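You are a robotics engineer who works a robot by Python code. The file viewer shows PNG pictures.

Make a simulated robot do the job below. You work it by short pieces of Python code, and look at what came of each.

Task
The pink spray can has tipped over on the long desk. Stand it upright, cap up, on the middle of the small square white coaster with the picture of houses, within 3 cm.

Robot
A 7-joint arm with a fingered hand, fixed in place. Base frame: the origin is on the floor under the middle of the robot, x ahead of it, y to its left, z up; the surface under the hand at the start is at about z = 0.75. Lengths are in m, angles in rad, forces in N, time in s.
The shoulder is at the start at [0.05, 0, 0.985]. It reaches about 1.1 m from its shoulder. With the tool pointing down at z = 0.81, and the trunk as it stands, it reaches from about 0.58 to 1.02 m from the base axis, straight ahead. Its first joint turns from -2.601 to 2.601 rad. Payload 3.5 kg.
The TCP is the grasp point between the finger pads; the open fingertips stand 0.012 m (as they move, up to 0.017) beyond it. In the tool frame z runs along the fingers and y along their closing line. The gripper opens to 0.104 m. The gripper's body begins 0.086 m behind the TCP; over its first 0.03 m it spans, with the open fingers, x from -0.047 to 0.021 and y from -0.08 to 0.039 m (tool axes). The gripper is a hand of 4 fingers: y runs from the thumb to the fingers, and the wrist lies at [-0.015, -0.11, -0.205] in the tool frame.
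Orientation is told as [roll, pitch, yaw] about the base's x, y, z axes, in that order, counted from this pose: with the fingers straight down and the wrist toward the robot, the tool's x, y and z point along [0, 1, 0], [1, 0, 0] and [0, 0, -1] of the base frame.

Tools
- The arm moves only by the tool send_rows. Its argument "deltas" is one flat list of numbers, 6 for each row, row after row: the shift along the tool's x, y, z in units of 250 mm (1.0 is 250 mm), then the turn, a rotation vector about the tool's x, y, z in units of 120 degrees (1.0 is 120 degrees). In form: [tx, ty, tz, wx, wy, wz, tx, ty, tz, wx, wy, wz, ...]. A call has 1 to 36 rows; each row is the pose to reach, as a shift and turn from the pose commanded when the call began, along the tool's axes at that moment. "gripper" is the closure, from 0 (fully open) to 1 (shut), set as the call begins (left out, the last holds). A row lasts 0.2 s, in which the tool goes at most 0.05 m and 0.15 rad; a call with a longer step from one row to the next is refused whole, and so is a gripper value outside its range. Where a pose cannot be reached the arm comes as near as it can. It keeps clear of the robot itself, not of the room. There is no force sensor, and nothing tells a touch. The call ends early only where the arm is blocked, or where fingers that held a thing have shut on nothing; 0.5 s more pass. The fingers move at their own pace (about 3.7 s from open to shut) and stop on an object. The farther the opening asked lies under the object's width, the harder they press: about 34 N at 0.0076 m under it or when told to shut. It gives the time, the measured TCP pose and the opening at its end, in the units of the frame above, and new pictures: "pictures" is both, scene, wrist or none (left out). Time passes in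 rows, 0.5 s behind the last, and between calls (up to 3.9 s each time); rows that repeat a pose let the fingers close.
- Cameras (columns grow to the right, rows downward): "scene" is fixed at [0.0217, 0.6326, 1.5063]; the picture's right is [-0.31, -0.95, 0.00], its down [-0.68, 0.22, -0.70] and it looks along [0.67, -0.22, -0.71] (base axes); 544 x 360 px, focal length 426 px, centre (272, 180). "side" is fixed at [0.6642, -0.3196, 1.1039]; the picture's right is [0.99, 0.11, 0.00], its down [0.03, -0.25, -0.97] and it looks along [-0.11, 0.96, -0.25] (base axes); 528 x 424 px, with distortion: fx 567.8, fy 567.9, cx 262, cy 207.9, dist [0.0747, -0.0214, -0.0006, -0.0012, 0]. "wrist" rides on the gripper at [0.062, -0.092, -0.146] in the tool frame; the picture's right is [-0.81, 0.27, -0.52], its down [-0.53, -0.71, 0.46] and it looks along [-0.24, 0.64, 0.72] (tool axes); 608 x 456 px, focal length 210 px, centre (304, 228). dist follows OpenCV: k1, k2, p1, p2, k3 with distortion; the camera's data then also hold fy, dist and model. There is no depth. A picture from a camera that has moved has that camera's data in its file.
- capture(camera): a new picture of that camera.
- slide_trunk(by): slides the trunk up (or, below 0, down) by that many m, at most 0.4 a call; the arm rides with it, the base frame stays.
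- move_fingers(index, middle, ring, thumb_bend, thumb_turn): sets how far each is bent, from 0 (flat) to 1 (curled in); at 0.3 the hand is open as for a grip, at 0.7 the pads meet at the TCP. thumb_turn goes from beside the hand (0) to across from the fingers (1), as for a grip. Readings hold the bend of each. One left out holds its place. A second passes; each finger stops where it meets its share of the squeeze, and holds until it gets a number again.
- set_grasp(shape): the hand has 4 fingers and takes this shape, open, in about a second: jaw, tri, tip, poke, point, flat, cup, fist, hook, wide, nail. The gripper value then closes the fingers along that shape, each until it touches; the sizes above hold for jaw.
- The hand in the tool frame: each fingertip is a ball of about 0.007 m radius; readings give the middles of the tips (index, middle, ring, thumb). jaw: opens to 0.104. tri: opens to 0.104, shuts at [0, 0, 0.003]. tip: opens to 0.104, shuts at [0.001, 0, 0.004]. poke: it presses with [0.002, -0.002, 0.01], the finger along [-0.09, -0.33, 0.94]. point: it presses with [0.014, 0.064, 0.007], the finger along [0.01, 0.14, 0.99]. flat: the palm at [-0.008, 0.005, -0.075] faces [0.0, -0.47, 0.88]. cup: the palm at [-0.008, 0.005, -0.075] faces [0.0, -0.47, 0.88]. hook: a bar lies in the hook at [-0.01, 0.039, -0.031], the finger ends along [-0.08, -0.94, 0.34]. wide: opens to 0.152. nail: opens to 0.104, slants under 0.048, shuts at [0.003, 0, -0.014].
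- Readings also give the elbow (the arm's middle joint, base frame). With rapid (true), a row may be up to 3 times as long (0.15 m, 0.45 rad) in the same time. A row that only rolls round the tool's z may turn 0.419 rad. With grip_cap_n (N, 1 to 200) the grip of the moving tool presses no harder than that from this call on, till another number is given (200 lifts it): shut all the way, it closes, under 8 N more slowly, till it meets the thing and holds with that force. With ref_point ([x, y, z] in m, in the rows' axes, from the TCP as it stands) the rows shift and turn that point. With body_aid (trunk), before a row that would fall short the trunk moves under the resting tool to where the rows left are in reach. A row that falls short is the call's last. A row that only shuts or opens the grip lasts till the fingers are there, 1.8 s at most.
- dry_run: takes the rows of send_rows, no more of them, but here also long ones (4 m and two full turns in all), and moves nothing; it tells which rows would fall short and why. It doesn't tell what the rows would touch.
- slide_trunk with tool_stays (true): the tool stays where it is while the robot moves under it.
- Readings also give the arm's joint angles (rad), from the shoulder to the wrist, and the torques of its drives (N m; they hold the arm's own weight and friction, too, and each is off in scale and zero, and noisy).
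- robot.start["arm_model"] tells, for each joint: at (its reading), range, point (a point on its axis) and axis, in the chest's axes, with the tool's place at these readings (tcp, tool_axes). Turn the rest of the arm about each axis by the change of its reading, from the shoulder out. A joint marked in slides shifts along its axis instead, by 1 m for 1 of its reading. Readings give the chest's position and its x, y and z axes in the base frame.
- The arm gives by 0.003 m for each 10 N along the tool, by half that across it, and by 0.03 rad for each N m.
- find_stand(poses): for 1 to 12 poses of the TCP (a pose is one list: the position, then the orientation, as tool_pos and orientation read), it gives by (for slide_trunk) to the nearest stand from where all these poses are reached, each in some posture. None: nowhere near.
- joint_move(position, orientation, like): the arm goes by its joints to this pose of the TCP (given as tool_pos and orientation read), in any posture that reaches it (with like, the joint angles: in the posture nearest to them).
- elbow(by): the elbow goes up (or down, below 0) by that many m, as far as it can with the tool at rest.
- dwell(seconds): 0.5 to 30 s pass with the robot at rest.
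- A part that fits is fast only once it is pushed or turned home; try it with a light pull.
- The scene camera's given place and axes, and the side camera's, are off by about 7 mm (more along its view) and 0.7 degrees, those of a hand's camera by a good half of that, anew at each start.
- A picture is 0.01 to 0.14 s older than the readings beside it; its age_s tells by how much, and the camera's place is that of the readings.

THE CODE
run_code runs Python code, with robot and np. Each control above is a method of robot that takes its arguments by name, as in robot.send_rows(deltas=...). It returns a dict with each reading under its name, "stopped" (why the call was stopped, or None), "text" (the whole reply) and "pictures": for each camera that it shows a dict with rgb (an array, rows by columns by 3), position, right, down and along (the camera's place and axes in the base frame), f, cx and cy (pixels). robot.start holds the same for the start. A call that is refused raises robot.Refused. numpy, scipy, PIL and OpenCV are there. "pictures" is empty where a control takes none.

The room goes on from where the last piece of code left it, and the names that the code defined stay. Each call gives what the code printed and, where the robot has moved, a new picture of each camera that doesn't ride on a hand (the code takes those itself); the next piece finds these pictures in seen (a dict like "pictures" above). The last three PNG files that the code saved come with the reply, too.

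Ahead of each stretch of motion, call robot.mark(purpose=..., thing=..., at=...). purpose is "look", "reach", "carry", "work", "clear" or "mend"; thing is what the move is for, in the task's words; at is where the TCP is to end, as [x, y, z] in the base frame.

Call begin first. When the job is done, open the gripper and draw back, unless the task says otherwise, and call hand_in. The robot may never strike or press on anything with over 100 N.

Request:
begin()

```text
The code runs in /workdir/runs/start0.
time: 0.0
tool_pos: [0.5851, 0.1216, 1.042]
orientation: [0.0, 0.0, 0.0]
gripper_width: 0.1038
shape: jaw
bend: [0.3, 0.3, 0.3, 0.3, 0.97]
fingertips: [[0.006, 0.0581, 0.0029], [-0.0114, 0.0583, 0.0043], [-0.0272, 0.0591, -0.0002], [-0.0006, -0.0586, 0.0025]]
joint angles: [-0.244, 2.11, 0.052, 0.059, -0.147, -1.48, 0.211]
joint torques: [-0.94, 17.94, 30.59, 22.25, -0.47, 0.68, 0.06]
elbow: [0.3934, 0.0851, 1.197]
trunk travel left (down, up): [-0.47, 0.24]
chest position: [-0.0, -0.0004, 0.9843]
chest axes: [[1.0, -0.0002, 0.0005], [0.0002, 1.0, -0.0006], [-0.0005, 0.0006, 1.0]]
at 0 s; pictures: scene, side
```

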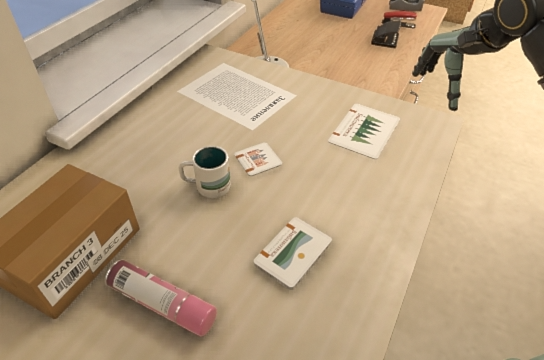

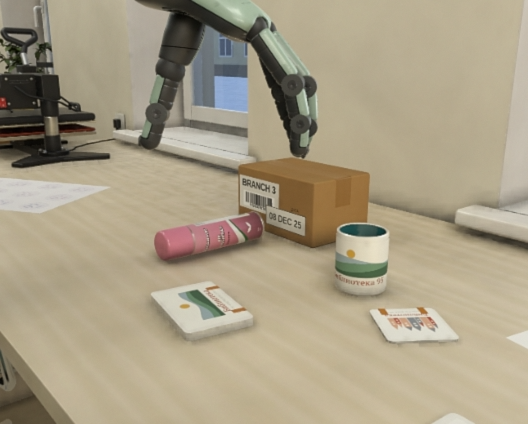

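```python
from PIL import Image
import cv2
print(robot.start.keys())
for k,v in robot.start.items():
    if k not in('pictures',): print(k,v)
P=robot.start['pictures']
for k,v in P.items():
    print(k,{a:b for a,b in v.items() if a!='rgb'})
def up(rgb,name,box=None,s=3):
    im=Image.fromarray(rgb)
    if box: im=im.crop(box)
    im.resize((int(im.width*s),int(im.height*s)),Image.BICUBIC).save(name)
w=robot.capture(camera='wrist')
W0=w['pictures']['wrist']
print({a:b for a,b in W0.items() if a!='rgb'})
up(P['scene']['rgb'],'a.png');up(P['side']['rgb'],'b.png');up(W0['rgb'],'c.png',s=2)
```

```text
dict_keys(['stopped', 'text', 'time', 'tool_pos', 'orientation', 'gripper_width', 'shape', 'bend', 'fingertips', 'joint angles', 'joint torques', 'elbow', 'trunk travel left (down, up)', 'chest position', 'chest axes', 'pictures', 'arm_model'])
stopped None
text time: 0.0
tool_pos: [0.5851, 0.1216, 1.042]
orientation: [0.0, 0.0, 0.0]
gripper_width: 0.1038
shape: jaw
bend: [0.3, 0.3, 0.3, 0.3, 0.97]
fingertips: [[0.006, 0.0581, 0.0029], [-0.0114, 0.0583, 0.0043], [-0.0272, 0.0591, -0.0002], [-0.0006, -0.0586, 0.0025]]
joint angles: [-0.244, 2.11, 0.052, 0.059, -0.147, -1.48, 0.211]
joint torques: [-0.94, 17.94, 30.59, 22.25, -0.47, 0.68, 0.06]
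elbow: [0.3934, 0.0851, 1.197]
trunk travel left (down, up): [-0.47, 0.24]
chest position: [-0.0, -0.0004, 0.9843]
chest axes: [[1.0, -0.0002, 0.0005], [0.0002, 1.0, -0.0006], [-0.0005, 0.0006, 1.0]]
time 0.0
tool_pos [0.5851, 0.1216, 1.042]
orientation [0.0, 0.0, 0.0]
gripper_width 0.1038
shape jaw
bend [0.3, 0.3, 0.3, 0.3, 0.97]
fingertips [[0.006, 0.0581, 0.0029], [-0.0114, 0.0583, 0.0043], [-0.0272, 0.0591, -0.0002], [-0.0006, -0.0586, 0.0025]]
joint angles [-0.244, 2.11, 0.052, 0.059, -0.147, -1.48, 0.211]
joint torques [-0.94, 17.94, 30.59, 22.25, -0.47, 0.68, 0.06]
elbow [0.3934, 0.0851, 1.197]
trunk travel left (down, up) [-0.47, 0.24]
chest position [-0.0, -0.0004, 0.9843]
chest axes [[1.0, -0.0002, 0.0005], [0.0002, 1.0, -0.0006], [-0.0005, 0.0006, 1.0]]
arm_model {'at': [-0.24504, 2.11098, 0.05271, 0.05882, -0.14713, -1.48074, 0.21066], 'range': [[-2.56563, 2.56563], [0.66323, 2.40855], [0.0, 0.24435], [0.0, 0.24435], [-2.86234, 2.86234], [-2.00713, 2.00713], [-3.00197, 3.00197]], 'point': [[0.0504, -0.0005, -0.1294], [0.0505, -0.0006, 0.0006], [0.3274, 0.0686, 0.1716], [0.3931, 0.085, 0.2122], [0.3931, 0.085, 0.2122], [0.4763, 0.1058, 0.2636], [0.5154, 0.1058, 0.2117]], 'axis': [[-0.0005, 0.0006, -1.0], [0.2427, -0.9701, -0.0007], [0.8322, 0.2078, 0.514], [0.8322, 0.2078, 0.514], [0.8322, 0.2078, 0.514], [0.1669, -0.978, 0.1251], [0.6014, 0.0004, -0.799]], 'slides': [False, False, True, True, False, False, False], 'tcp': [0.5866, 0.1209, 0.0583], 'tool_axes': [[0.0001, 1.0, 0.0006], [1.0, -0.0001, -0.0006], [-0.0006, 0.0006, -1.0]]}
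scene {'position': array([0.0217, 0.6326, 1.5063]), 'right': array([-0.3091, -0.951 ,  0.    ]), 'down': array([-0.6798,  0.2209, -0.6993]), 'along': array([ 0.6651, -0.2161, -0.7148]), 'f': 426.4, 'cx': 272.0, 'cy': 180.0, 'age_s': 0.058}
wrist {'position': array([0.4943, 0.1849, 1.1885]), 'right': array([ 0.274 , -0.8097,  0.519 ]), 'down': array([-0.7134, -0.533 , -0.4548]), 'along': array([ 0.6449, -0.2456, -0.7237]), 'f': 210.1, 'cx': 304.0, 'cy': 228.0, 'age_s': 0.048}
side {'position': array([ 0.6642, -0.3196,  1.1039]), 'right': array([0.9934, 0.1147, 0.    ]), 'down': array([ 0.0292, -0.2526, -0.9671]), 'along': array([-0.1109,  0.9608, -0.2542]), 'f': 567.8, 'cx': 262.0, 'cy': 207.9, 'fy': 567.9, 'dist': array([ 0.0747, -0.0214, -0.0006, -0.0012,  0.    ]), 'model': 'radial', 'age_s': 0.088}
{'position': array([0.4943, 0.1849, 1.1885]), 'right': array([ 0.274 , -0.8097,  0.519 ]), 'down': array([-0.7134, -0.533 , -0.4548]), 'along': array([ 0.6449, -0.2456, -0.7237]), 'f': 210.1, 'cx': 304.0, 'cy': 228.0, 'age_s': 0.048}
at 0 s; pictures: a.png, b.png, c.png
```

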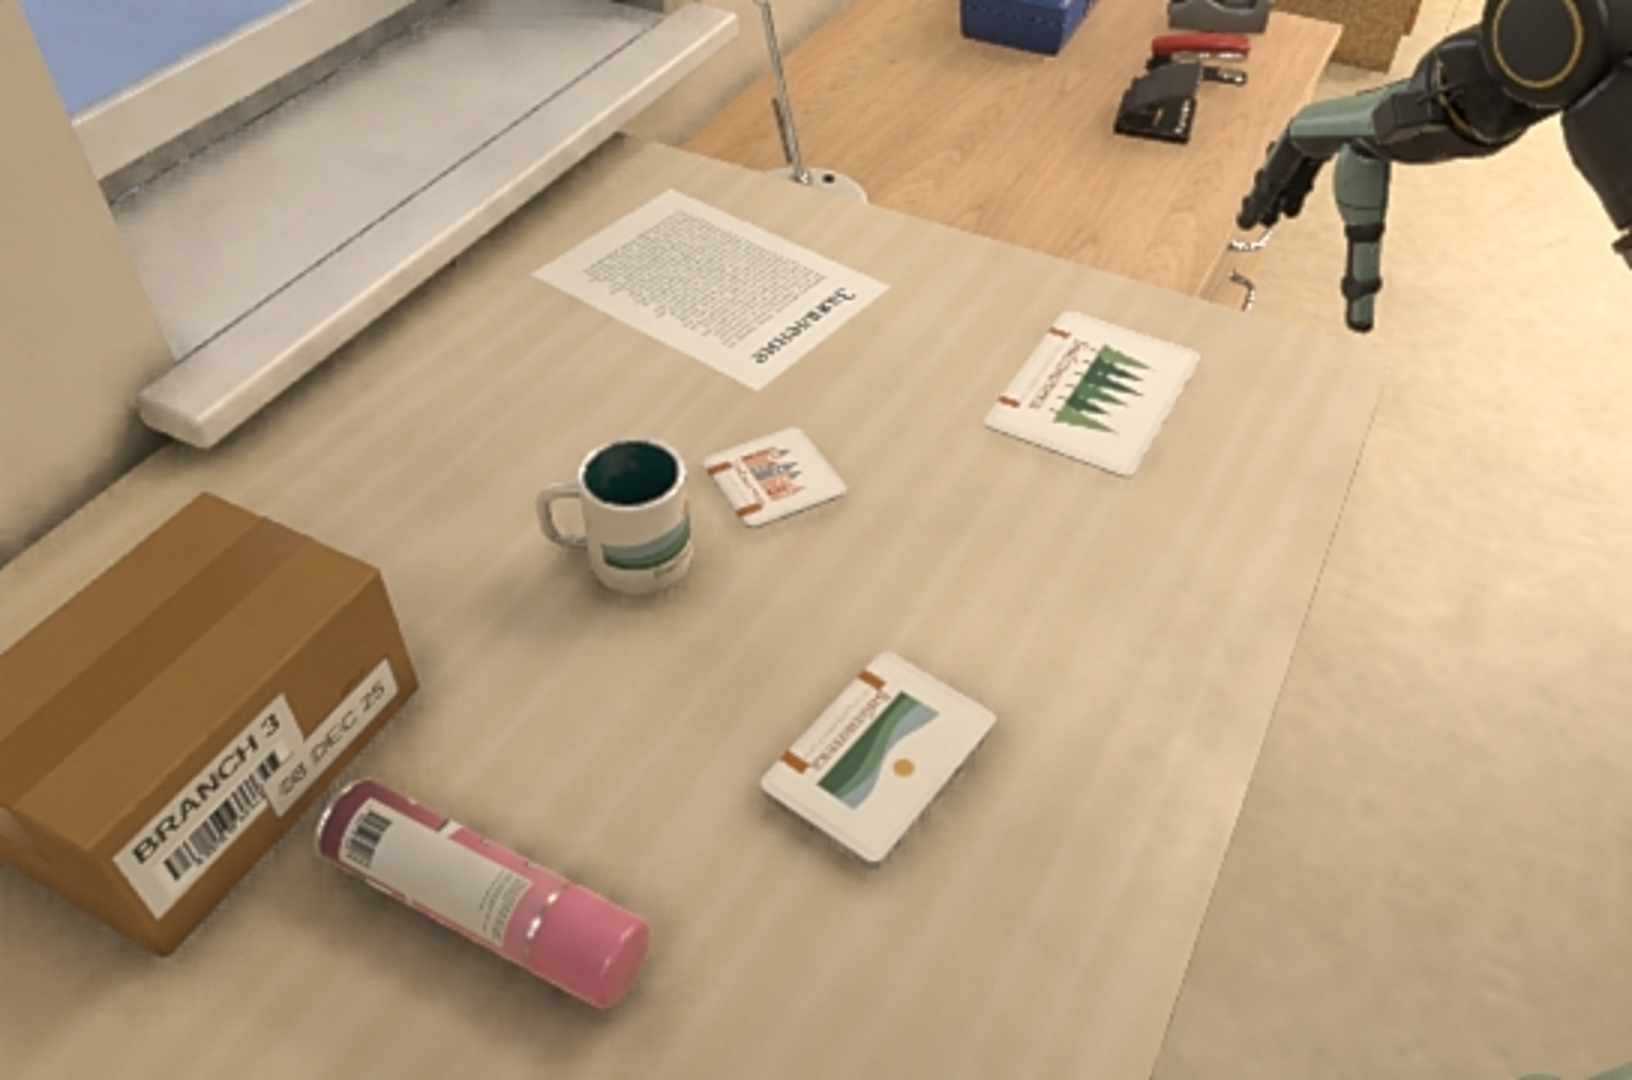

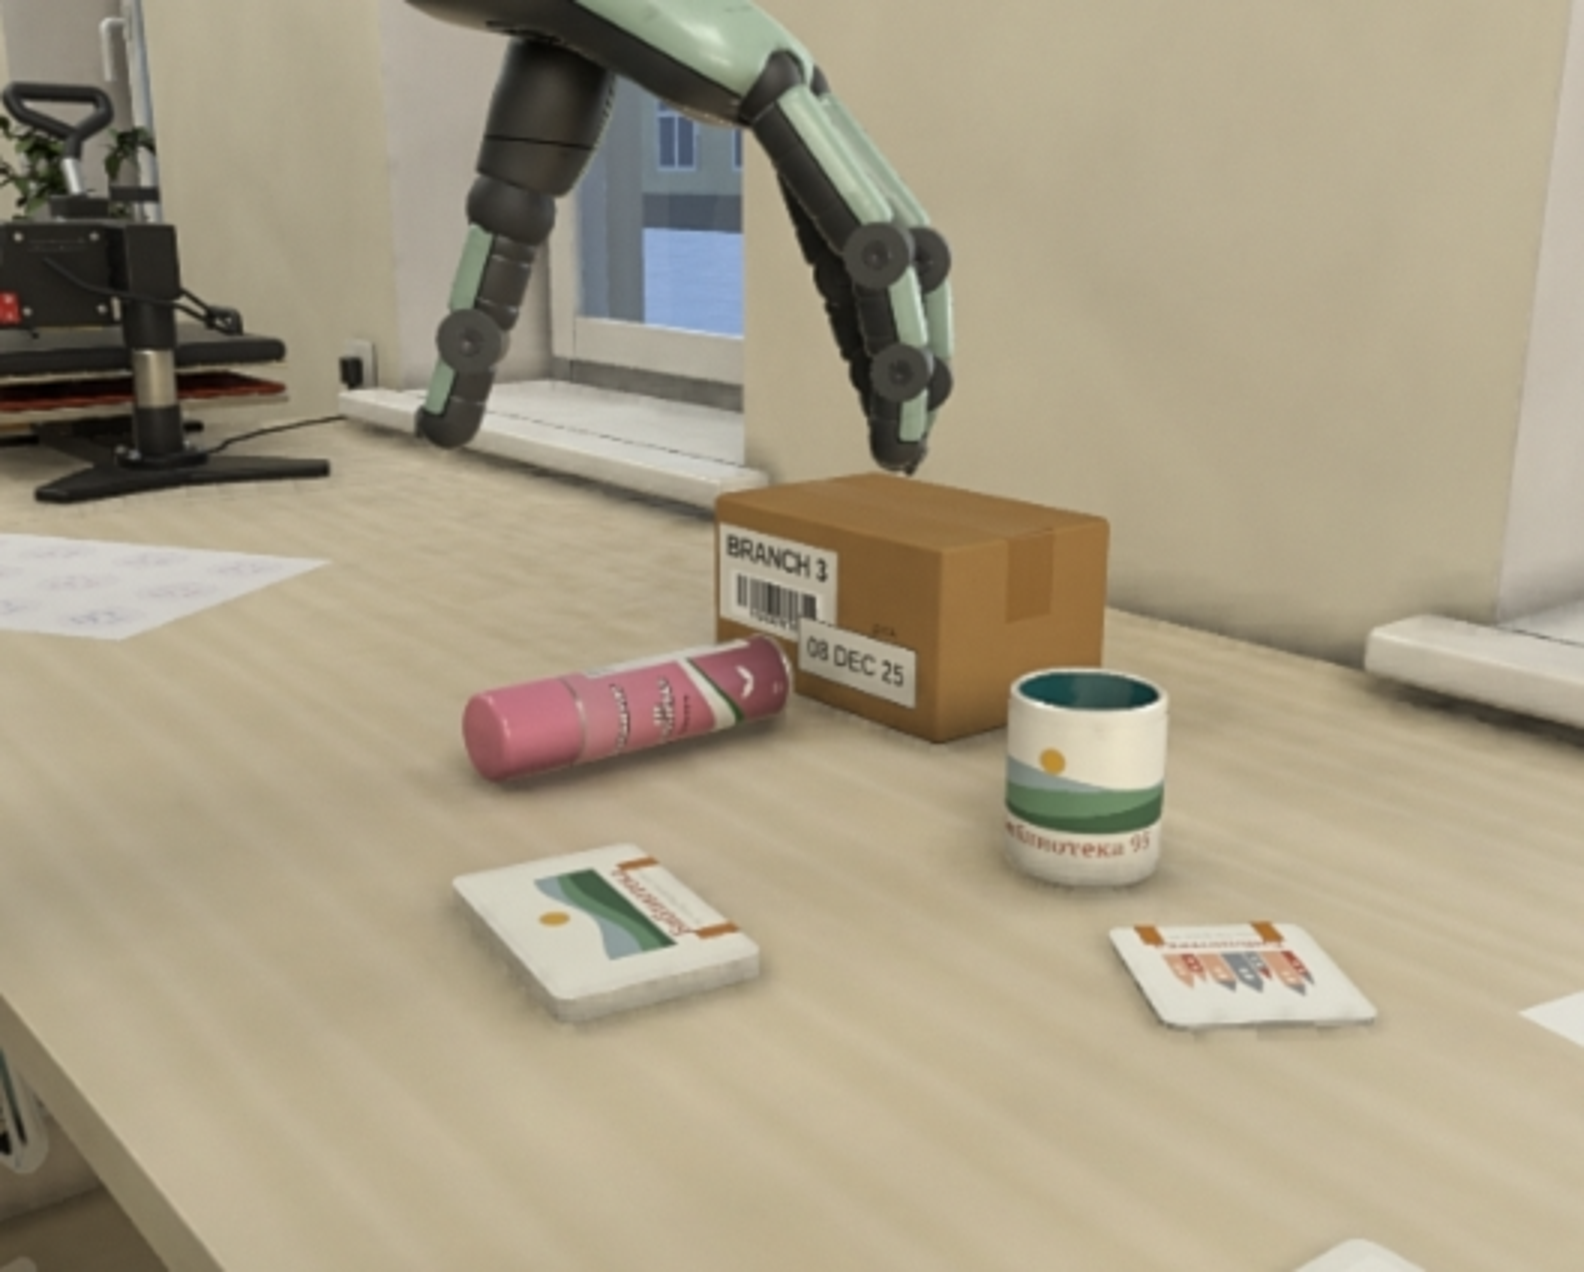

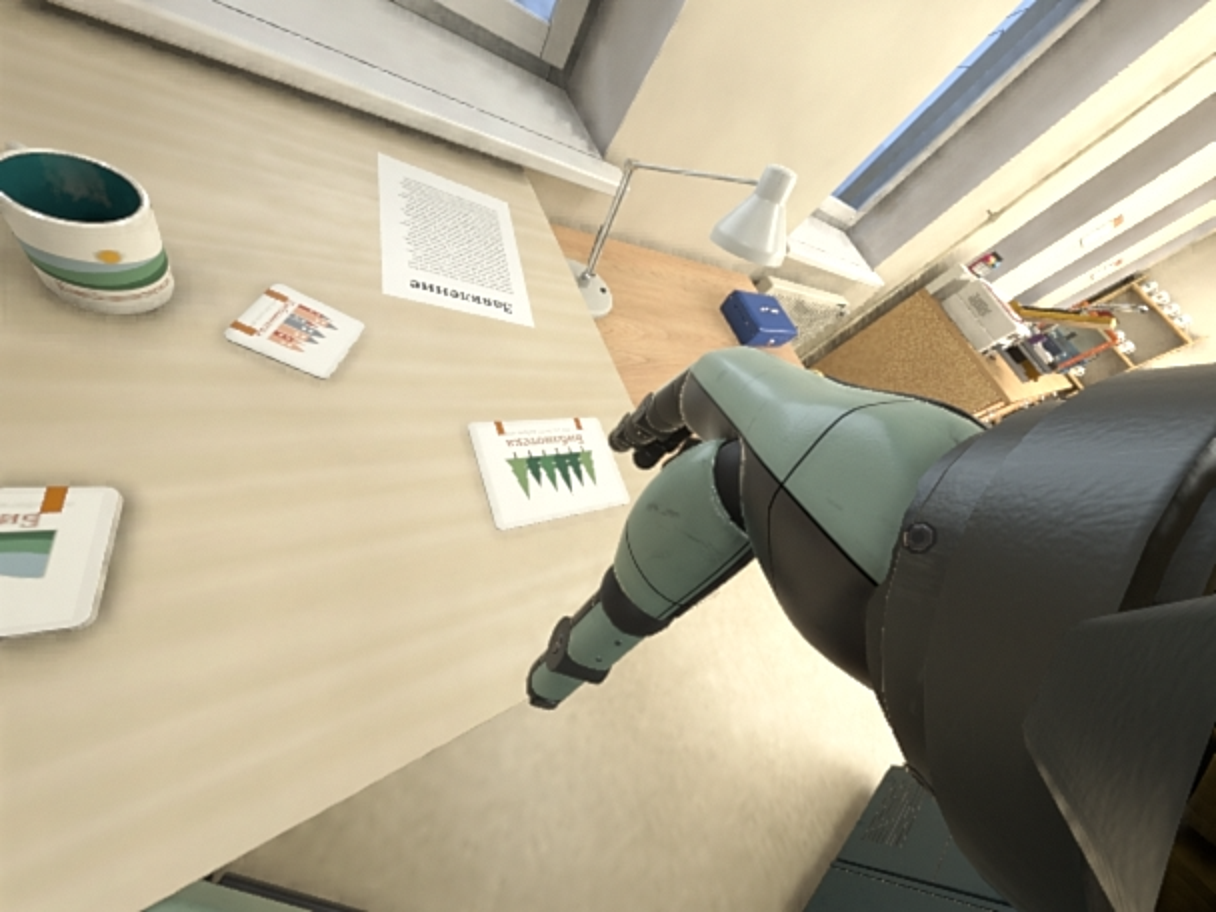

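```python
def ray(c,u,v):
    if 'dist' in c:
        K=np.array([[c['f'],0,c['cx']],[0,c['fy'],c['cy']],[0,0,1.]])
        x,y=cv2.undistortPoints(np.array([[[u,v]]],float),K,np.array(c['dist']))[0,0]
    else: x,y=(u-c['cx'])/c['f'],(v-c['cy'])/c['f']
    d=x*np.array(c['right'])+y*np.array(c['down'])+np.array(c['along'])
    return np.array(c['position']),d/np.linalg.norm(d)
def onz(c,u,v,z):
    o,d=ray(c,u,v);return o+d*(z-o[2])/d[2]
def proj(c,p):
    p=np.atleast_2d(p)-np.array(c['position'])
    q=np.stack([p@c['right'],p@c['down'],p@c['along']],1)
    if 'dist' in c:
        K=np.array([[c['f'],0,c['cx']],[0,c['fy'],c['cy']],[0,0,1.]])
        return cv2.projectPoints(q,np.zeros(3),np.zeros(3),K,np.array(c['dist']))[0][:,0]
    return np.stack([q[:,0]/q[:,2]*c['f']+c['cx'],q[:,1]/q[:,2]*c['f']+c['cy']],1)
def tri(*obs):
    A=np.zeros((3,3));b=np.zeros(3);R=[]
    for c,u,v in obs:
        o,d=ray(c,u,v);M=np.eye(3)-np.outer(d,d);A+=M;b+=M@o;R.append((o,M))
    p=np.linalg.solve(A,b);return p,[round(float(np.linalg.norm(M@(p-o))),4) for o,M in R]
np.set_printoptions(precision=4,suppress=True)
S,D=P['scene'],P['side']
up(S['rgb'],'a.png',(90,240,230,350),8);up(D['rgb'],'b.png',(140,190,280,280),8)
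a=Image.fromarray(S['rgb']).crop((225,130,295,190)).resize((700,600),Image.BICUBIC)
b=Image.fromarray(D['rgb']).crop((360,295,470,355)).resize((1100,600),Image.BICUBIC)
im=Image.new('RGB',(1800,600));im.paste(a,(0,0));im.paste(b,(700,0));im.save('c.png')
```

```text
at 0 s; pictures: a.png, b.png, c.png
```

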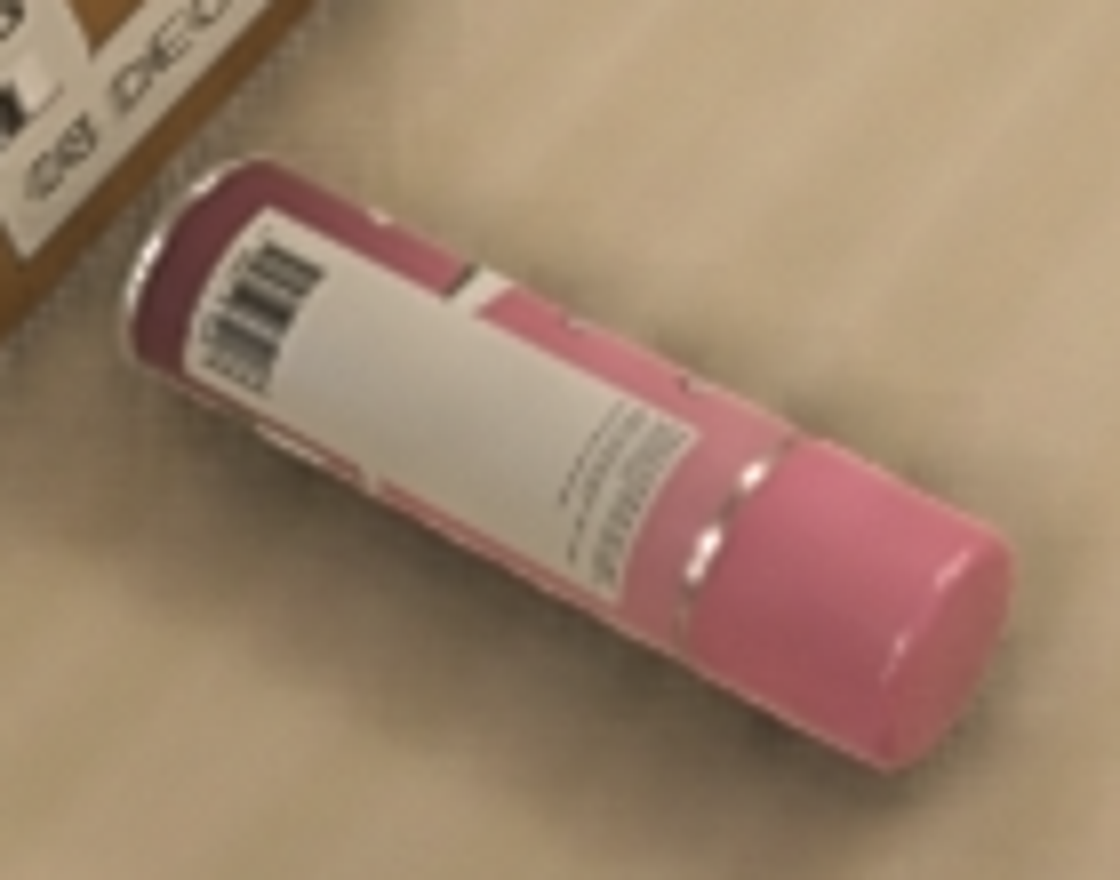

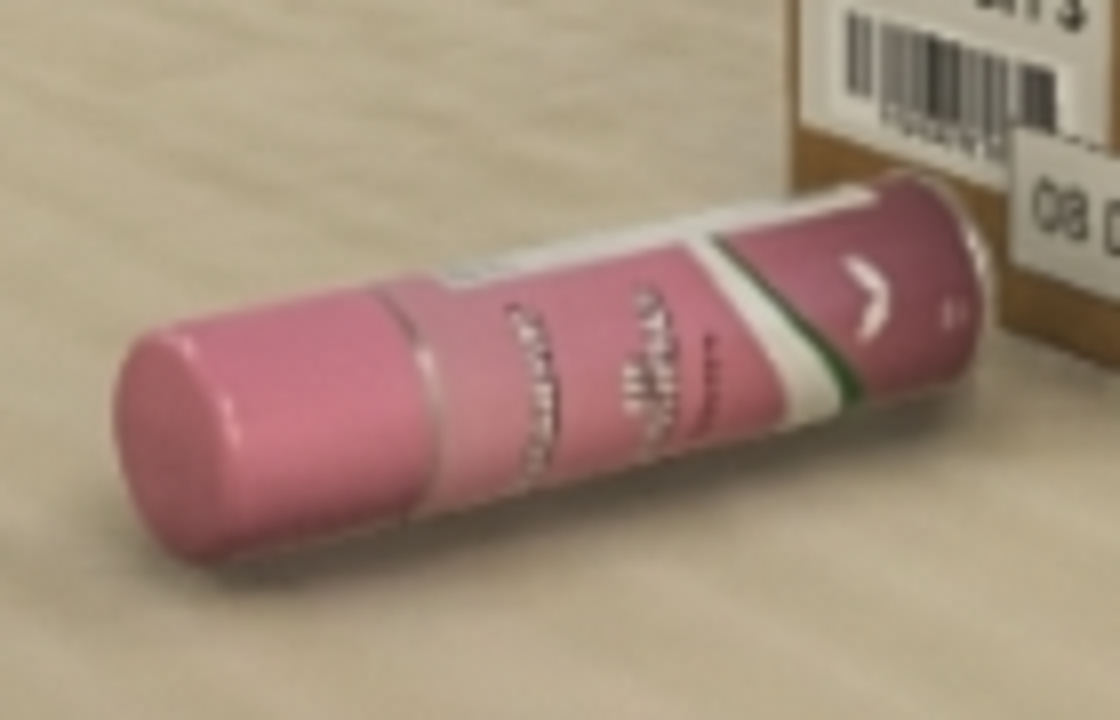

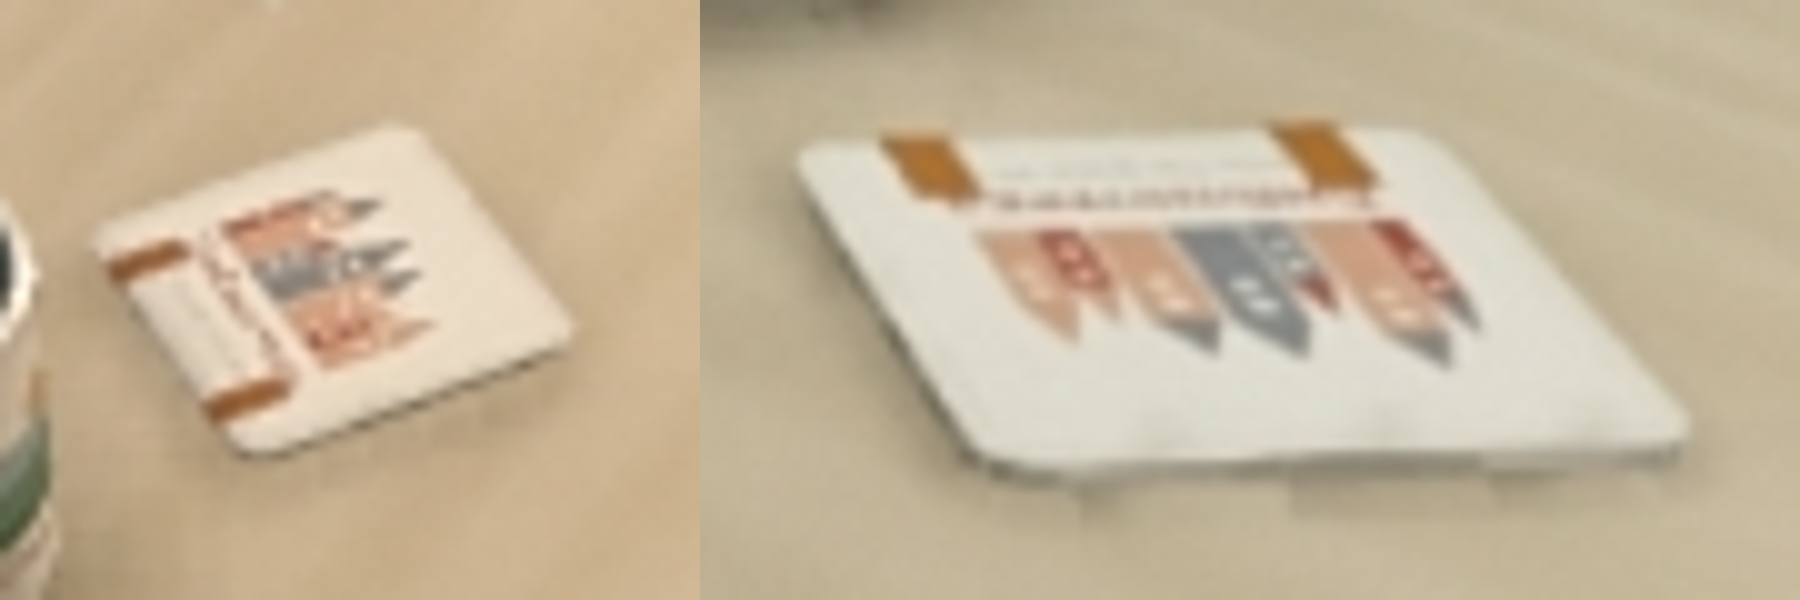

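```python
from scipy.optimize import least_squares
from scipy.spatial.transform import Rotation as Rot, Slerp
R0=np.array([[0,1,0],[1,0,0],[0,0,-1.]]).T
def rpy2R(o): return Rot.from_euler('xyz',o).as_matrix()@R0
def R2rpy(R): return Rot.from_matrix(R@R0.T).as_euler('xyz')
sc=lambda x,y:(225+x/10,130+y/10); sd=lambda x,y:(360+(x-700)/10,295+y/10)
t3=lambda x,y:(x/3,y/3); t2=lambda x,y:(x/2,y/2)
obs={'c1':{'S':sc(82,228),'D':sd(1430,125),'W':t2(277,282)},
'c2':{'S':sc(248,465),'D':sd(785,140),'W':t2(221,335)},
'c3':{'S':sc(585,335),'D':sd(995,470),'W':t2(327,380)},
'c4':{'S':sc(402,115),'D':sd(1715,443),'W':t2(367,324)},
'sun':{'S':t3(904,767),'D':t3(554,919)},
'msun':{'D':t3(1051,762),'W':t2(108,257)},
'b1':{'S':t3(378,568),'D':t3(943,550)},'b0':{'S':t3(419,686),'D':t3(938,742)},
'b2':{'S':t3(206,491),'D':t3(1108,518)},'b3':{'S':t3(85,868),'D':t3(716,494)},
'l1':{'S':t3(283,693),'D':t3(837,553)},'l2':{'S':t3(387,658),'D':t3(915,650)},'l3':{'S':t3(113,857),'D':t3(720,523)},
'p1':{'S':t3(757,390),'D':t3(1520,1013),'W':t2(383,293)},'p2':{'S':t3(531,274),'W':t2(378,153)},
'p3':{'S':t3(671,189),'W':t2(507,203)},'p4':{'S':t3(889,287),'W':t2(534,327)},
'th':{'S':t3(1359,318),'D':t3(447,422),'W':t2(545,693)},
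'cap':{'S':(90+955/8,240+660/8),'D':(140+168/8,190+450/8)},
'mug':{'S':t3(632,472),'D':t3(1089,690)}}
C0={'S':S,'D':D,'W':W0}
X0={}
for k,o in obs.items():
    X0[k],e=tri(*[(C0[c],*uv) for c,uv in o.items()]);print(k,X0[k],e)
thumb=np.array(robot.start['tool_pos'])+R0@np.array(robot.start['fingertips'][3]);print(thumb)
def adj(c,x):
    c=dict(c);R=Rot.from_rotvec(x[3:]).as_matrix();c['position']=c['position']+x[:3]
    for a in('right','down','along'):c[a]=R@c[a]
    return c
keys=list(obs)
def res(x):
    C={c:adj(C0[c],x[6*i:6*i+6]) for i,c in enumerate('SDW')};r=[]
    for i,s in enumerate((1,1,.6)): r+=list(x[6*i:6*i+3]/(.006*s))+list(x[6*i+3:6*i+6]/(.009*s))
    X=dict(zip(keys,x[19:].reshape(-1,3)));zt=x[18]
    for k in keys:
        for c,uv in obs[k].items(): r+=list((proj(C[c],X[k])[0]-uv)/(1.5 if k in('th','cap','b3') else .7))
    r+=list((X['th']-thumb)/.002)
    for k in('p1','p2','p3','p4','b0'): r.append((X[k][2]-zt)/.001)
    for k in('c1','c2','c3','c4'): r.append((X[k][2]-zt-.004)/.0015)
    r.append((zt-.75)/.01)
    return np.array(r)
sol=least_squares(res,np.r_[np.zeros(18),.75,np.concatenate([X0[k] for k in keys])])
x=sol.x;print(sol.cost,x[:18].reshape(3,6),x[18]);X=dict(zip(keys,x[19:].reshape(-1,3)))
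for k in keys:print(k,X[k])
camx={c:x[6*i:6*i+6] for i,c in enumerate('SDW')}
S1,D1=adj(S,camx['S']),adj(D,camx['D']);zt=x[18]
coaster=np.mean([X[k] for k in('c1','c2','c3','c4')],0);print('coaster',coaster)
```

```text
c1 [0.8288 0.4699 0.7577] [0.0113, 0.0074, 0.0048]
c2 [0.7361 0.4521 0.7573] [0.0089, 0.0071, 0.0034]
c3 [0.755  0.3586 0.7564] [0.0088, 0.0063, 0.0027]
c4 [0.8477 0.3779 0.7571] [0.0104, 0.007, 0.0038]
sun [0.4754 0.4161 0.7649] [0.0081, 0.0081]
msun [0.7054 0.4994 0.8214] [0.0027, 0.0027]
b1 [0.6494 0.7268 0.8857] [0.0106, 0.0106]
b0 [0.65   0.7271 0.7593] [0.0111, 0.0111]
b2 [0.7573 0.8341 0.8883] [0.0113, 0.0113]
b3 [0.4778 0.8963 0.8836] [0.0072, 0.0072]
l1 [0.5779 0.7938 0.8672] [0.0108, 0.0108]
l2 [0.633  0.7383 0.8166] [0.0103, 0.0103]
l3 [0.486  0.8861 0.8678] [0.0123, 0.0123]
p1 [0.9078 0.3966 0.7538] [0.011, 0.0067, 0.0045]
p2 [1.1617 0.5666 0.7519] [0.0107, 0.0107]
p3 [1.2775 0.3928 0.7539] [0.0101, 0.0101]
p4 [1.0286 0.2253 0.7552] [0.0071, 0.0071]
th [0.5235 0.1241 1.0429] [0.0051, 0.0036, 0.0025]
cap [0.381  0.6268 0.7819] [0.0095, 0.0095]
mug [0.7293 0.5439 0.8514] [0.0089, 0.0089]
[0.5265 0.121  1.0395]
9.775097508796199 [[-0.0008 -0.0005 -0.0048 -0.0072  0.0084  0.0075]
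 [-0.0021 -0.0024  0.002  -0.004  -0.0069 -0.0144]
 [ 0.002  -0.0018  0.0028  0.0006 -0.0015  0.0031]] 0.7452875960890796
c1 [0.8364 0.4723 0.7491]
c2 [0.7422 0.454  0.7494]
c3 [0.7611 0.3597 0.7487]
c4 [0.8552 0.3792 0.7488]
sun [0.4786 0.4158 0.7575]
msun [0.7161 0.5097 0.8137]
b1 [0.6571 0.7295 0.8744]
b0 [0.6577 0.73   0.7458]
b2 [0.7675 0.8389 0.8754]
b3 [0.4844 0.9013 0.8698]
l1 [0.5855 0.7973 0.8551]
l2 [0.6405 0.741  0.8047]
l3 [0.4937 0.8914 0.8547]
p1 [0.9168 0.3984 0.7452]
p2 [1.162  0.5691 0.7452]
p3 [1.2822 0.3954 0.7454]
p4 [1.0361 0.2251 0.7453]
th [0.5262 0.1219 1.0391]
cap [0.3852 0.6278 0.7723]
mug [0.736  0.5447 0.8419]
coaster [0.7987 0.4163 0.749 ]
at 0 s; pictures: none, as the robot has not moved
```

```python
s8=lambda x,y:(90+x/8,240+y/8); d8=lambda x,y:(140+x/8,190+y/8)
edges=[(S1,s8(*p)) for p in[(280,160),(520,283),(790,432),(980,525),(160,378),(380,498),(620,630),(860,760)]]+[(D1,d8(*p)) for p in[(190,320),(370,283),(620,226),(870,178),(240,555),(420,515),(650,458),(930,388)]]
def r2(x):
    p=np.array([x[0],x[1],x[2]]);a=np.array([np.cos(x[3]),np.sin(x[3]),0]);r=[]
    for c,uv in edges:
        o,d=ray(c,*uv);n=np.cross(d,a);n/=np.linalg.norm(n);r.append(abs((o-p)@n)-x[4])
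    r.append((p-X['cap'])@a)
    return r
s=least_squares(r2,[.385,.628,.772,.9,.028]);print(s.x,np.array(s.fun))
pc=s.x[:3];ax=np.array([np.cos(s.x[3]),np.sin(s.x[3]),0]);rad=s.x[4]
def hit(c,uv):
    o,d=ray(c,*uv);M=np.eye(3)-np.outer(ax,ax);oo=M@(o-pc);dd=M@d
    t=np.min(np.roots([dd@dd,2*oo@dd,oo@oo-rad**2]).real);return (o+t*d-pc)@ax
print([hit(S1,s8(*p)) for p in[(142,245),(195,178),(708,545),(752,472)]],[hit(D1,d8(*p)) for p in[(985,255),(990,310),(425,355)]])
def ring(p,a,r):
    u=np.cross(a,[.1,.2,1]);u/=np.linalg.norm(u);v=np.cross(a,u);t=np.linspace(0,2*np.pi,50)
    return p+r*(np.outer(np.cos(t),u)+np.outer(np.sin(t),v))
def over(c,curves,name,box,s):
    im=np.array(Image.fromarray(c['rgb']).crop(box).resize((int((box[2]-box[0])*s),int((box[3]-box[1])*s)),Image.BICUBIC))
    for cu in curves:
        q=((proj(c,cu)-box[:2])*s).astype(np.int32)
        if len(q)==1: cv2.circle(im,tuple(int(z) for z in q[0]),3,(0,255,255),-1)
        else: cv2.polylines(im,[q],False,(0,255,0),1)
    Image.fromarray(im).save(name)
L=hit(S1,s8(142,245))
cur=[ring(pc+ax*t,ax,rad) for t in(0,L)]
over(S1,cur,'a.png',(90,240,230,350),6);over(D1,cur,'b.png',(140,190,280,280),6)
for p in[(1385,370),(1150,1075)]:print('edge',onz(S1,*t3(*p),zt))
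print('sill',tri((S1,*t3(205,420)),(D1,*t3(1368,632))),tri((S1,*t3(140,395)),(D1,*t3(1430,615))))
print('handle',onz(S1,*t3(540,500),.82))
```

```text
[0.3849 0.6281 0.773  0.7785 0.0279] [ 0.0007  0.0009 -0.0009  0.0002  0.0006  0.0003  0.0002 -0.0002 -0.0008
 -0.0007  0.0007 -0.0001 -0.0006  0.0002  0.     -0.0005  0.    ]
[np.float64(0.2180308107606353), np.float64(0.21830020301018221), np.float64(0.05370846260503656), np.float64(0.05470288812734215)] [np.float64(0.2170425379585287), np.float64(0.2165466763036267), np.float64(0.05500334659614166)]
edge [ 0.7716 -0.1802  0.7453]
edge [0.242  0.3489 0.7453]
sill (array([0.9529, 0.8672, 0.7944]), [0.0013, 0.0013]) (array([1.0071, 0.9215, 0.7933]), [0.0, 0.0])
handle [0.7494 0.6153 0.82  ]
at 0 s; pictures: a.png, b.png
```

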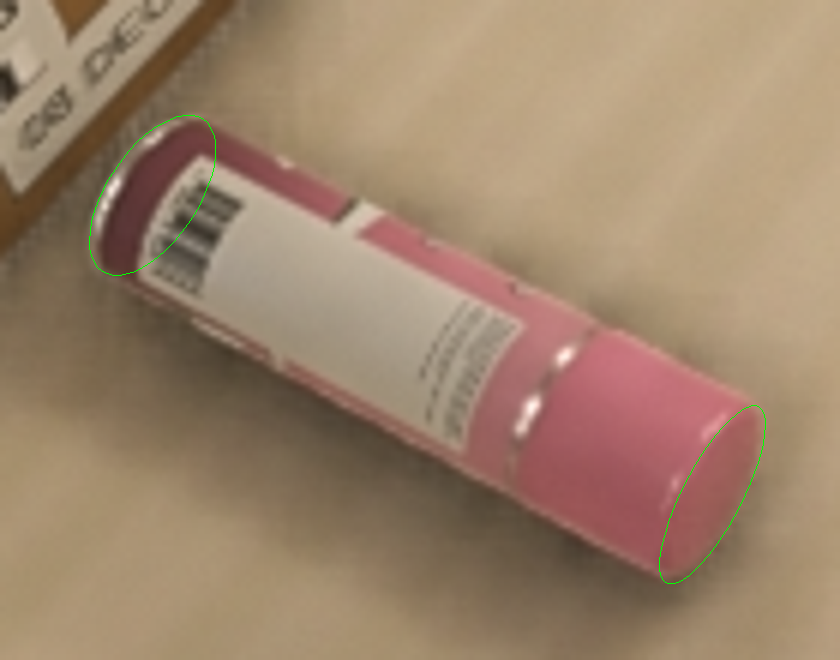

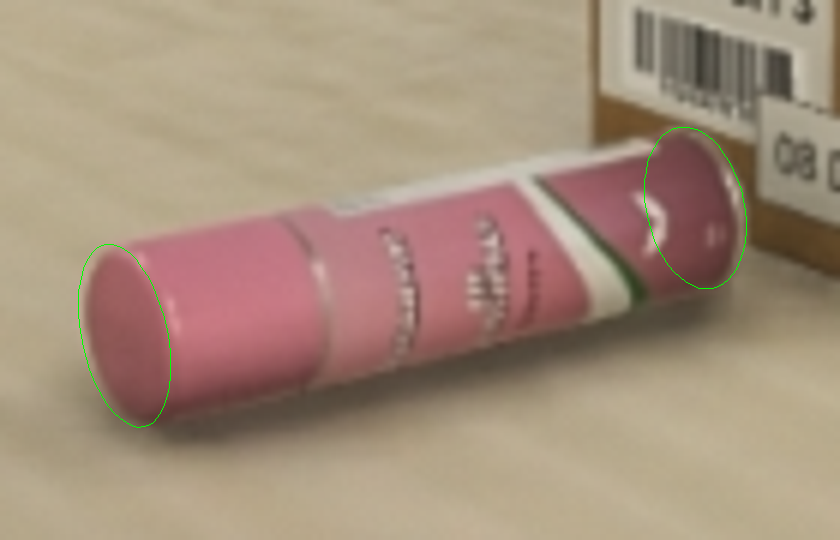

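```python
AM=robot.start['arm_model']
def fk(q):
    R=np.eye(3);t=np.zeros(3)
    for i in range(7):
        d=q[i]-AM['at'][i];a=np.array(AM['axis'][i]);p=np.array(AM['point'][i])
        if AM['slides'][i]: Ri=np.eye(3);ti=a*d
        else: Ri=Rot.from_rotvec(a*d).as_matrix();ti=p-Ri@p
        t=R@ti+t;R=R@Ri
    return R@AM['tcp']+t+[0,0,.9843],R@np.array(AM['tool_axes']).T
def ik(p,R,q0):
    def f(q):
        a,b=fk(q);return np.r_[a-p,.3*Rot.from_matrix(b@R.T).as_rotvec(),.01*(q[2]-q[3]),1e-4*(q-q0)]
    return least_squares(f,q0).x
def frame(xv,zv):
    xv=np.array(xv,float);zv=np.array(zv,float);return np.stack([xv,np.cross(zv,xv),zv],1)
def rows(p0,Rc,poses):
    return [float(v) for p,R in poses for v in np.r_[Rc.T@(p-p0)/.25,Rot.from_matrix(Rc.T@R).as_rotvec()/(2*np.pi/3)]]
def sm(t): t=np.clip(t,0,1);return t*t*(3-2*t)
def bez(Ps,t):
    Ps=[np.array(p,float) for p in Ps]
    while len(Ps)>1: Ps=[a*(1-t)+b*t for a,b in zip(Ps,Ps[1:])]
    return Ps[0]
def sl(Ra,Rb,t): return Ra@Rot.from_rotvec(t*Rot.from_matrix(Ra.T@Rb).as_rotvec()).as_matrix()
def steps(p0,Rc,poses):
    A=[(p0,Rc)]+poses
    return max(np.linalg.norm(b[0]-a[0]) for a,b in zip(A,A[1:])),max(Rot.from_matrix(a[1].T@b[1]).magnitude() for a,b in zip(A,A[1:]))
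Rg=frame(-ax,[0,0,-1]);pg=pc+ax*.106;pg[2]=.771
cp=np.array(robot.start['tool_pos']);cR=R0.copy()
pre=pg+[0,0,.085]
N=28
path1=[(bez([cp,[.52,.5,1.03],pre+[0,0,.1],pre],sm(i/N)),sl(cR,Rg,sm(i/(N-2)))) for i in range(1,N+1)]
print(pg,steps(cp,cR,path1))
q=np.array(AM['at'])
for i,(p,R) in enumerate(path1):
    q=ik(p,R,q)
    if i%3==0:print(q)
print(robot.dry_run(deltas=rows(cp,cR,path1+[(pg,Rg)]))['text'])
qg=ik(pg,Rg,q)
for phi in(75,85,95):
    Rp=frame([0,0,1],[np.cos(np.radians(phi)),np.sin(np.radians(phi)),0]);pp=coaster+[0,0,.112]
    path2=[(bez([pg+[0,0,.05],pg+[0,-.05,.2],[.6,.36,1.0],pp+[0,0,.1],pp+[0,0,.025]],sm(i/12)),sl(Rg,Rp,sm(i/11))) for i in range(1,13)]
    q=qg;print(phi)
    for p,R in path2: q=ik(p,R,q);print(q,p-.112*R[:,0])
    print(robot.find_stand(poses=[list(pg)+list(R2rpy(Rg)),list(pp)+list(R2rpy(Rp))])['text'])
```

```text
[0.4604 0.7026 0.771 ] (np.float64(0.04198419137675417), 0.13526942019874713)
[-0.255   2.1108  0.0551  0.0551 -0.1475 -1.48    0.2101]
[-0.3502  2.1006  0.0571  0.0571 -0.1214 -1.465   0.1734]
[-0.5077  2.0645  0.0662  0.0662 -0.0544 -1.4205  0.0786]
[-0.66    1.9973  0.0863  0.0863  0.0703 -1.3551 -0.1076]
[-0.7702  1.9139  0.1156  0.1156  0.2467 -1.3157 -0.3931]
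[-0.8387  1.8324  0.1481  0.1481  0.4266 -1.3443 -0.7275]
[-0.8781  1.7632  0.1769  0.1769  0.5555 -1.4302 -1.0369]
[-0.8981  1.7106  0.1965  0.1965  0.6191 -1.5236 -1.2716]
[-0.905   1.6768  0.205   0.205   0.6382 -1.5739 -1.3978]
[-0.9057  1.665   0.2053  0.2053  0.6391 -1.57   -1.4125]
every row is in reach
fingertips at the last pose, as now bent (base frame): [[0.416, 0.74, 0.769], [0.428, 0.752, 0.768], [0.44, 0.764, 0.772], [0.503, 0.66, 0.77]]
75
[-0.8903  1.63    0.2006  0.2006  0.6825 -1.5275 -1.4039] [0.5438 0.7731 0.8311]
[-0.8422  1.6478  0.1898  0.1898  0.7973 -1.5011 -1.3154] [0.5561 0.7452 0.8549]
[-0.7562  1.6615  0.1714  0.1714  0.9619 -1.452  -1.1972] [0.5792 0.6923 0.8808]
[-0.635   1.6576  0.1494  0.1494  1.1526 -1.3803 -1.0681] [0.6135 0.6174 0.8981]
[-0.4998  1.629   0.1308  0.1308  1.3446 -1.2813 -0.9354] [0.6561 0.5353 0.9009]
[-0.3875  1.5809  0.1201  0.1201  1.5157 -1.1402 -0.8015] [0.7011 0.4651 0.8895]
[-0.328   1.528   0.1167  0.1167  1.6581 -0.9482 -0.6748] [0.742  0.4206 0.868 ]
[-0.3233  1.4826  0.1177  0.1177  1.7802 -0.7245 -0.5712] [0.773  0.4037 0.8422]
[-0.3514  1.4484  0.1201  0.1201  1.8986 -0.5128 -0.5121] [0.7909 0.4053 0.8168]
[-0.3837  1.4229  0.122   0.122   2.0254 -0.3627 -0.5201] [0.7971 0.4126 0.7951]
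[-0.3975  1.4032  0.1234  0.1234  2.1213 -0.3129 -0.5734] [0.7983 0.4162 0.7798]
[-0.3974  1.3945  0.1241  0.1241  2.1438 -0.3176 -0.5971] [0.7987 0.4163 0.774 ]
by: 0.0
85
[-0.8908  1.6303  0.2011  0.2011  0.6805 -1.5319 -1.4032] [0.5436 0.7733 0.8307]
[-0.8439  1.6488  0.1918  0.1918  0.7904 -1.5179 -1.3122] [0.5554 0.7461 0.8537]
[-0.759   1.6643  0.1756  0.1756  0.9482 -1.4875 -1.1884] [0.5778 0.6943 0.8787]
[-0.6377  1.6634  0.1563  0.1563  1.1306 -1.4388 -1.0499] [0.6117 0.6208 0.8955]
[-0.4998  1.6386  0.1405  0.1405  1.3121 -1.3657 -0.9041] [0.6542 0.5399 0.8984]
[-0.381   1.5939  0.1322  0.1322  1.4697 -1.2525 -0.7544] [0.6997 0.4701 0.8876]
[-0.3105  1.5424  0.1304  0.1304  1.5933 -1.0899 -0.6088] [0.7413 0.4252 0.8669]
[-0.2923  1.4957  0.1314  0.1314  1.6868 -0.8944 -0.4801] [0.7728 0.407  0.8418]
[-0.3082  1.4581  0.1326  0.1326  1.7599 -0.7051 -0.3818] [0.791  0.407  0.8167]
[-0.3324  1.4293  0.1329  0.1329  1.8197 -0.5671 -0.3292] [0.7972 0.413  0.7951]
[-0.3435  1.4084  0.1335  0.1335  1.8624 -0.5179 -0.3332] [0.7983 0.4162 0.7798]
[-0.3435  1.3999  0.1343  0.1343  1.8765 -0.5205 -0.3495] [0.7987 0.4163 0.774 ]
by: 0.0
95
[-0.8913  1.6305  0.2017  0.2017  0.6784 -1.5362 -1.4028] [0.5434 0.7735 0.8304]
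[-0.8457  1.6499  0.1937  0.1937  0.783  -1.5341 -1.31  ] [0.5547 0.747  0.8526]
[-0.7623  1.6669  0.1798  0.1798  0.934  -1.5219 -1.1821] [0.5764 0.6962 0.8768]
[-0.6416  1.6686  0.1632  0.1632  1.1088 -1.4957 -1.0363] [0.6097 0.6241 0.8931]
[-0.5024  1.647   0.1502  0.1502  1.2822 -1.4477 -0.8808] [0.6521 0.5443 0.8962]
[-0.379   1.6052  0.1446  0.1446  1.4312 -1.3614 -0.72  ] [0.6981 0.4749 0.886 ]
[-0.3     1.555   0.1448  0.1448  1.5446 -1.2273 -0.5632] [0.7404 0.4294 0.866 ]
[-0.2706  1.5075  0.1468  0.1468  1.625  -1.0597 -0.4229] [0.7725 0.41   0.8414]
[-0.2753  1.4677  0.1477  0.1477  1.6814 -0.8941 -0.3121] [0.791  0.4086 0.8166]
[-0.2914  1.4364  0.1472  0.1472  1.7219 -0.7714 -0.2451] [0.7972 0.4135 0.7951]
[-0.2996  1.4149  0.1473  0.1473  1.7484 -0.7264 -0.2363] [0.7983 0.4162 0.7798]
[-0.2995  1.4068  0.148   0.148   1.7574 -0.7279 -0.2484] [0.7987 0.4163 0.774 ]
by: 0.0
at 0 s; pictures: scene, side
```

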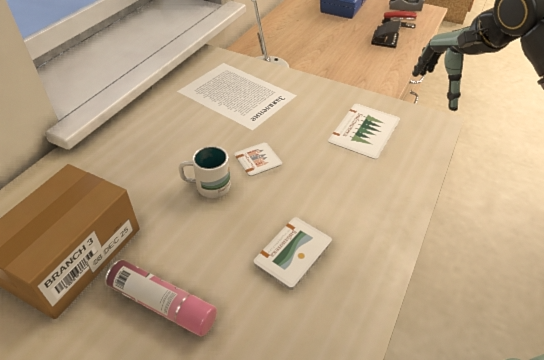

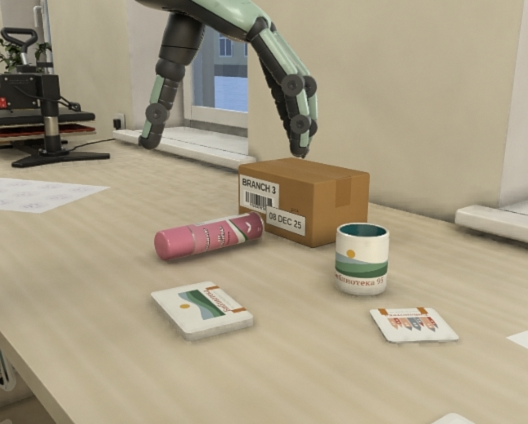

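```python
def go(poses,**kw):
    global cp,cR
    r=robot.send_rows(deltas=rows(cp,cR,poses),**kw);print(r['text'])
    if r['stopped'] is None: cp,cR=np.array(poses[-1][0]),poses[-1][1]
    else: cp,cR=np.array(r['tool_pos']),rpy2R(r['orientation'])
    return r
robot.mark(purpose='reach',thing='pink spray can',at=[float(v) for v in pg])
r=go(path1,gripper=0,pictures='wrist');print(cp,R2rpy(cR))
W1=r['pictures']['wrist']
cur=[ring(pc+ax*t,ax,rad) for t in(0,.0545,L)]
over(W1,cur,'a.png',(0,0,608,456),2)
tips=[np.array(r['tool_pos'])+rpy2R(r['orientation'])@t for t in r['fingertips']]
Sx=adj(robot.capture(camera='scene')['pictures']['scene'],camx['S']);Dx=adj(robot.capture(camera='side')['pictures']['side'],camx['D'])
over(Sx,cur+tips,'b.png',(50,150,290,350),5);over(Dx,cur+tips,'c.png',(120,100,320,280),5)
```

```text
time: 6.7
tool_pos: [0.4614, 0.7033, 0.8564]
orientation: [0.0, 0.006, 2.349]
gripper_width: 0.1038
shape: jaw
bend: [0.3, 0.3, 0.3, 0.3, 0.97]
fingertips: [[0.006, 0.0581, 0.0029], [-0.0114, 0.0583, 0.0043], [-0.0272, 0.0591, -0.0002], [-0.0006, -0.0586, 0.0025]]
joint angles: [-0.904, 1.669, 0.202, 0.208, 0.637, -1.574, -1.412]
joint torques: [-1.12, 32.43, 7.1, 5.78, 0.57, 0.04, 0.04]
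elbow: [0.4859, 0.5551, 1.0554]
joints allow a turn about the tool's z of: [3.316, -0.524]
trunk travel left (down, up): [-0.47, 0.24]
chest position: [-0.0003, 0.0012, 0.9836]
chest axes: [[1.0, 0.0, 0.0004], [0.0, 1.0, -0.0014], [-0.0004, 0.0014, 1.0]]
[0.4604 0.7026 0.856 ] [0.     0.     2.3493]
at 7 s; pictures: scene, side, a.png, b.png, c.png
```

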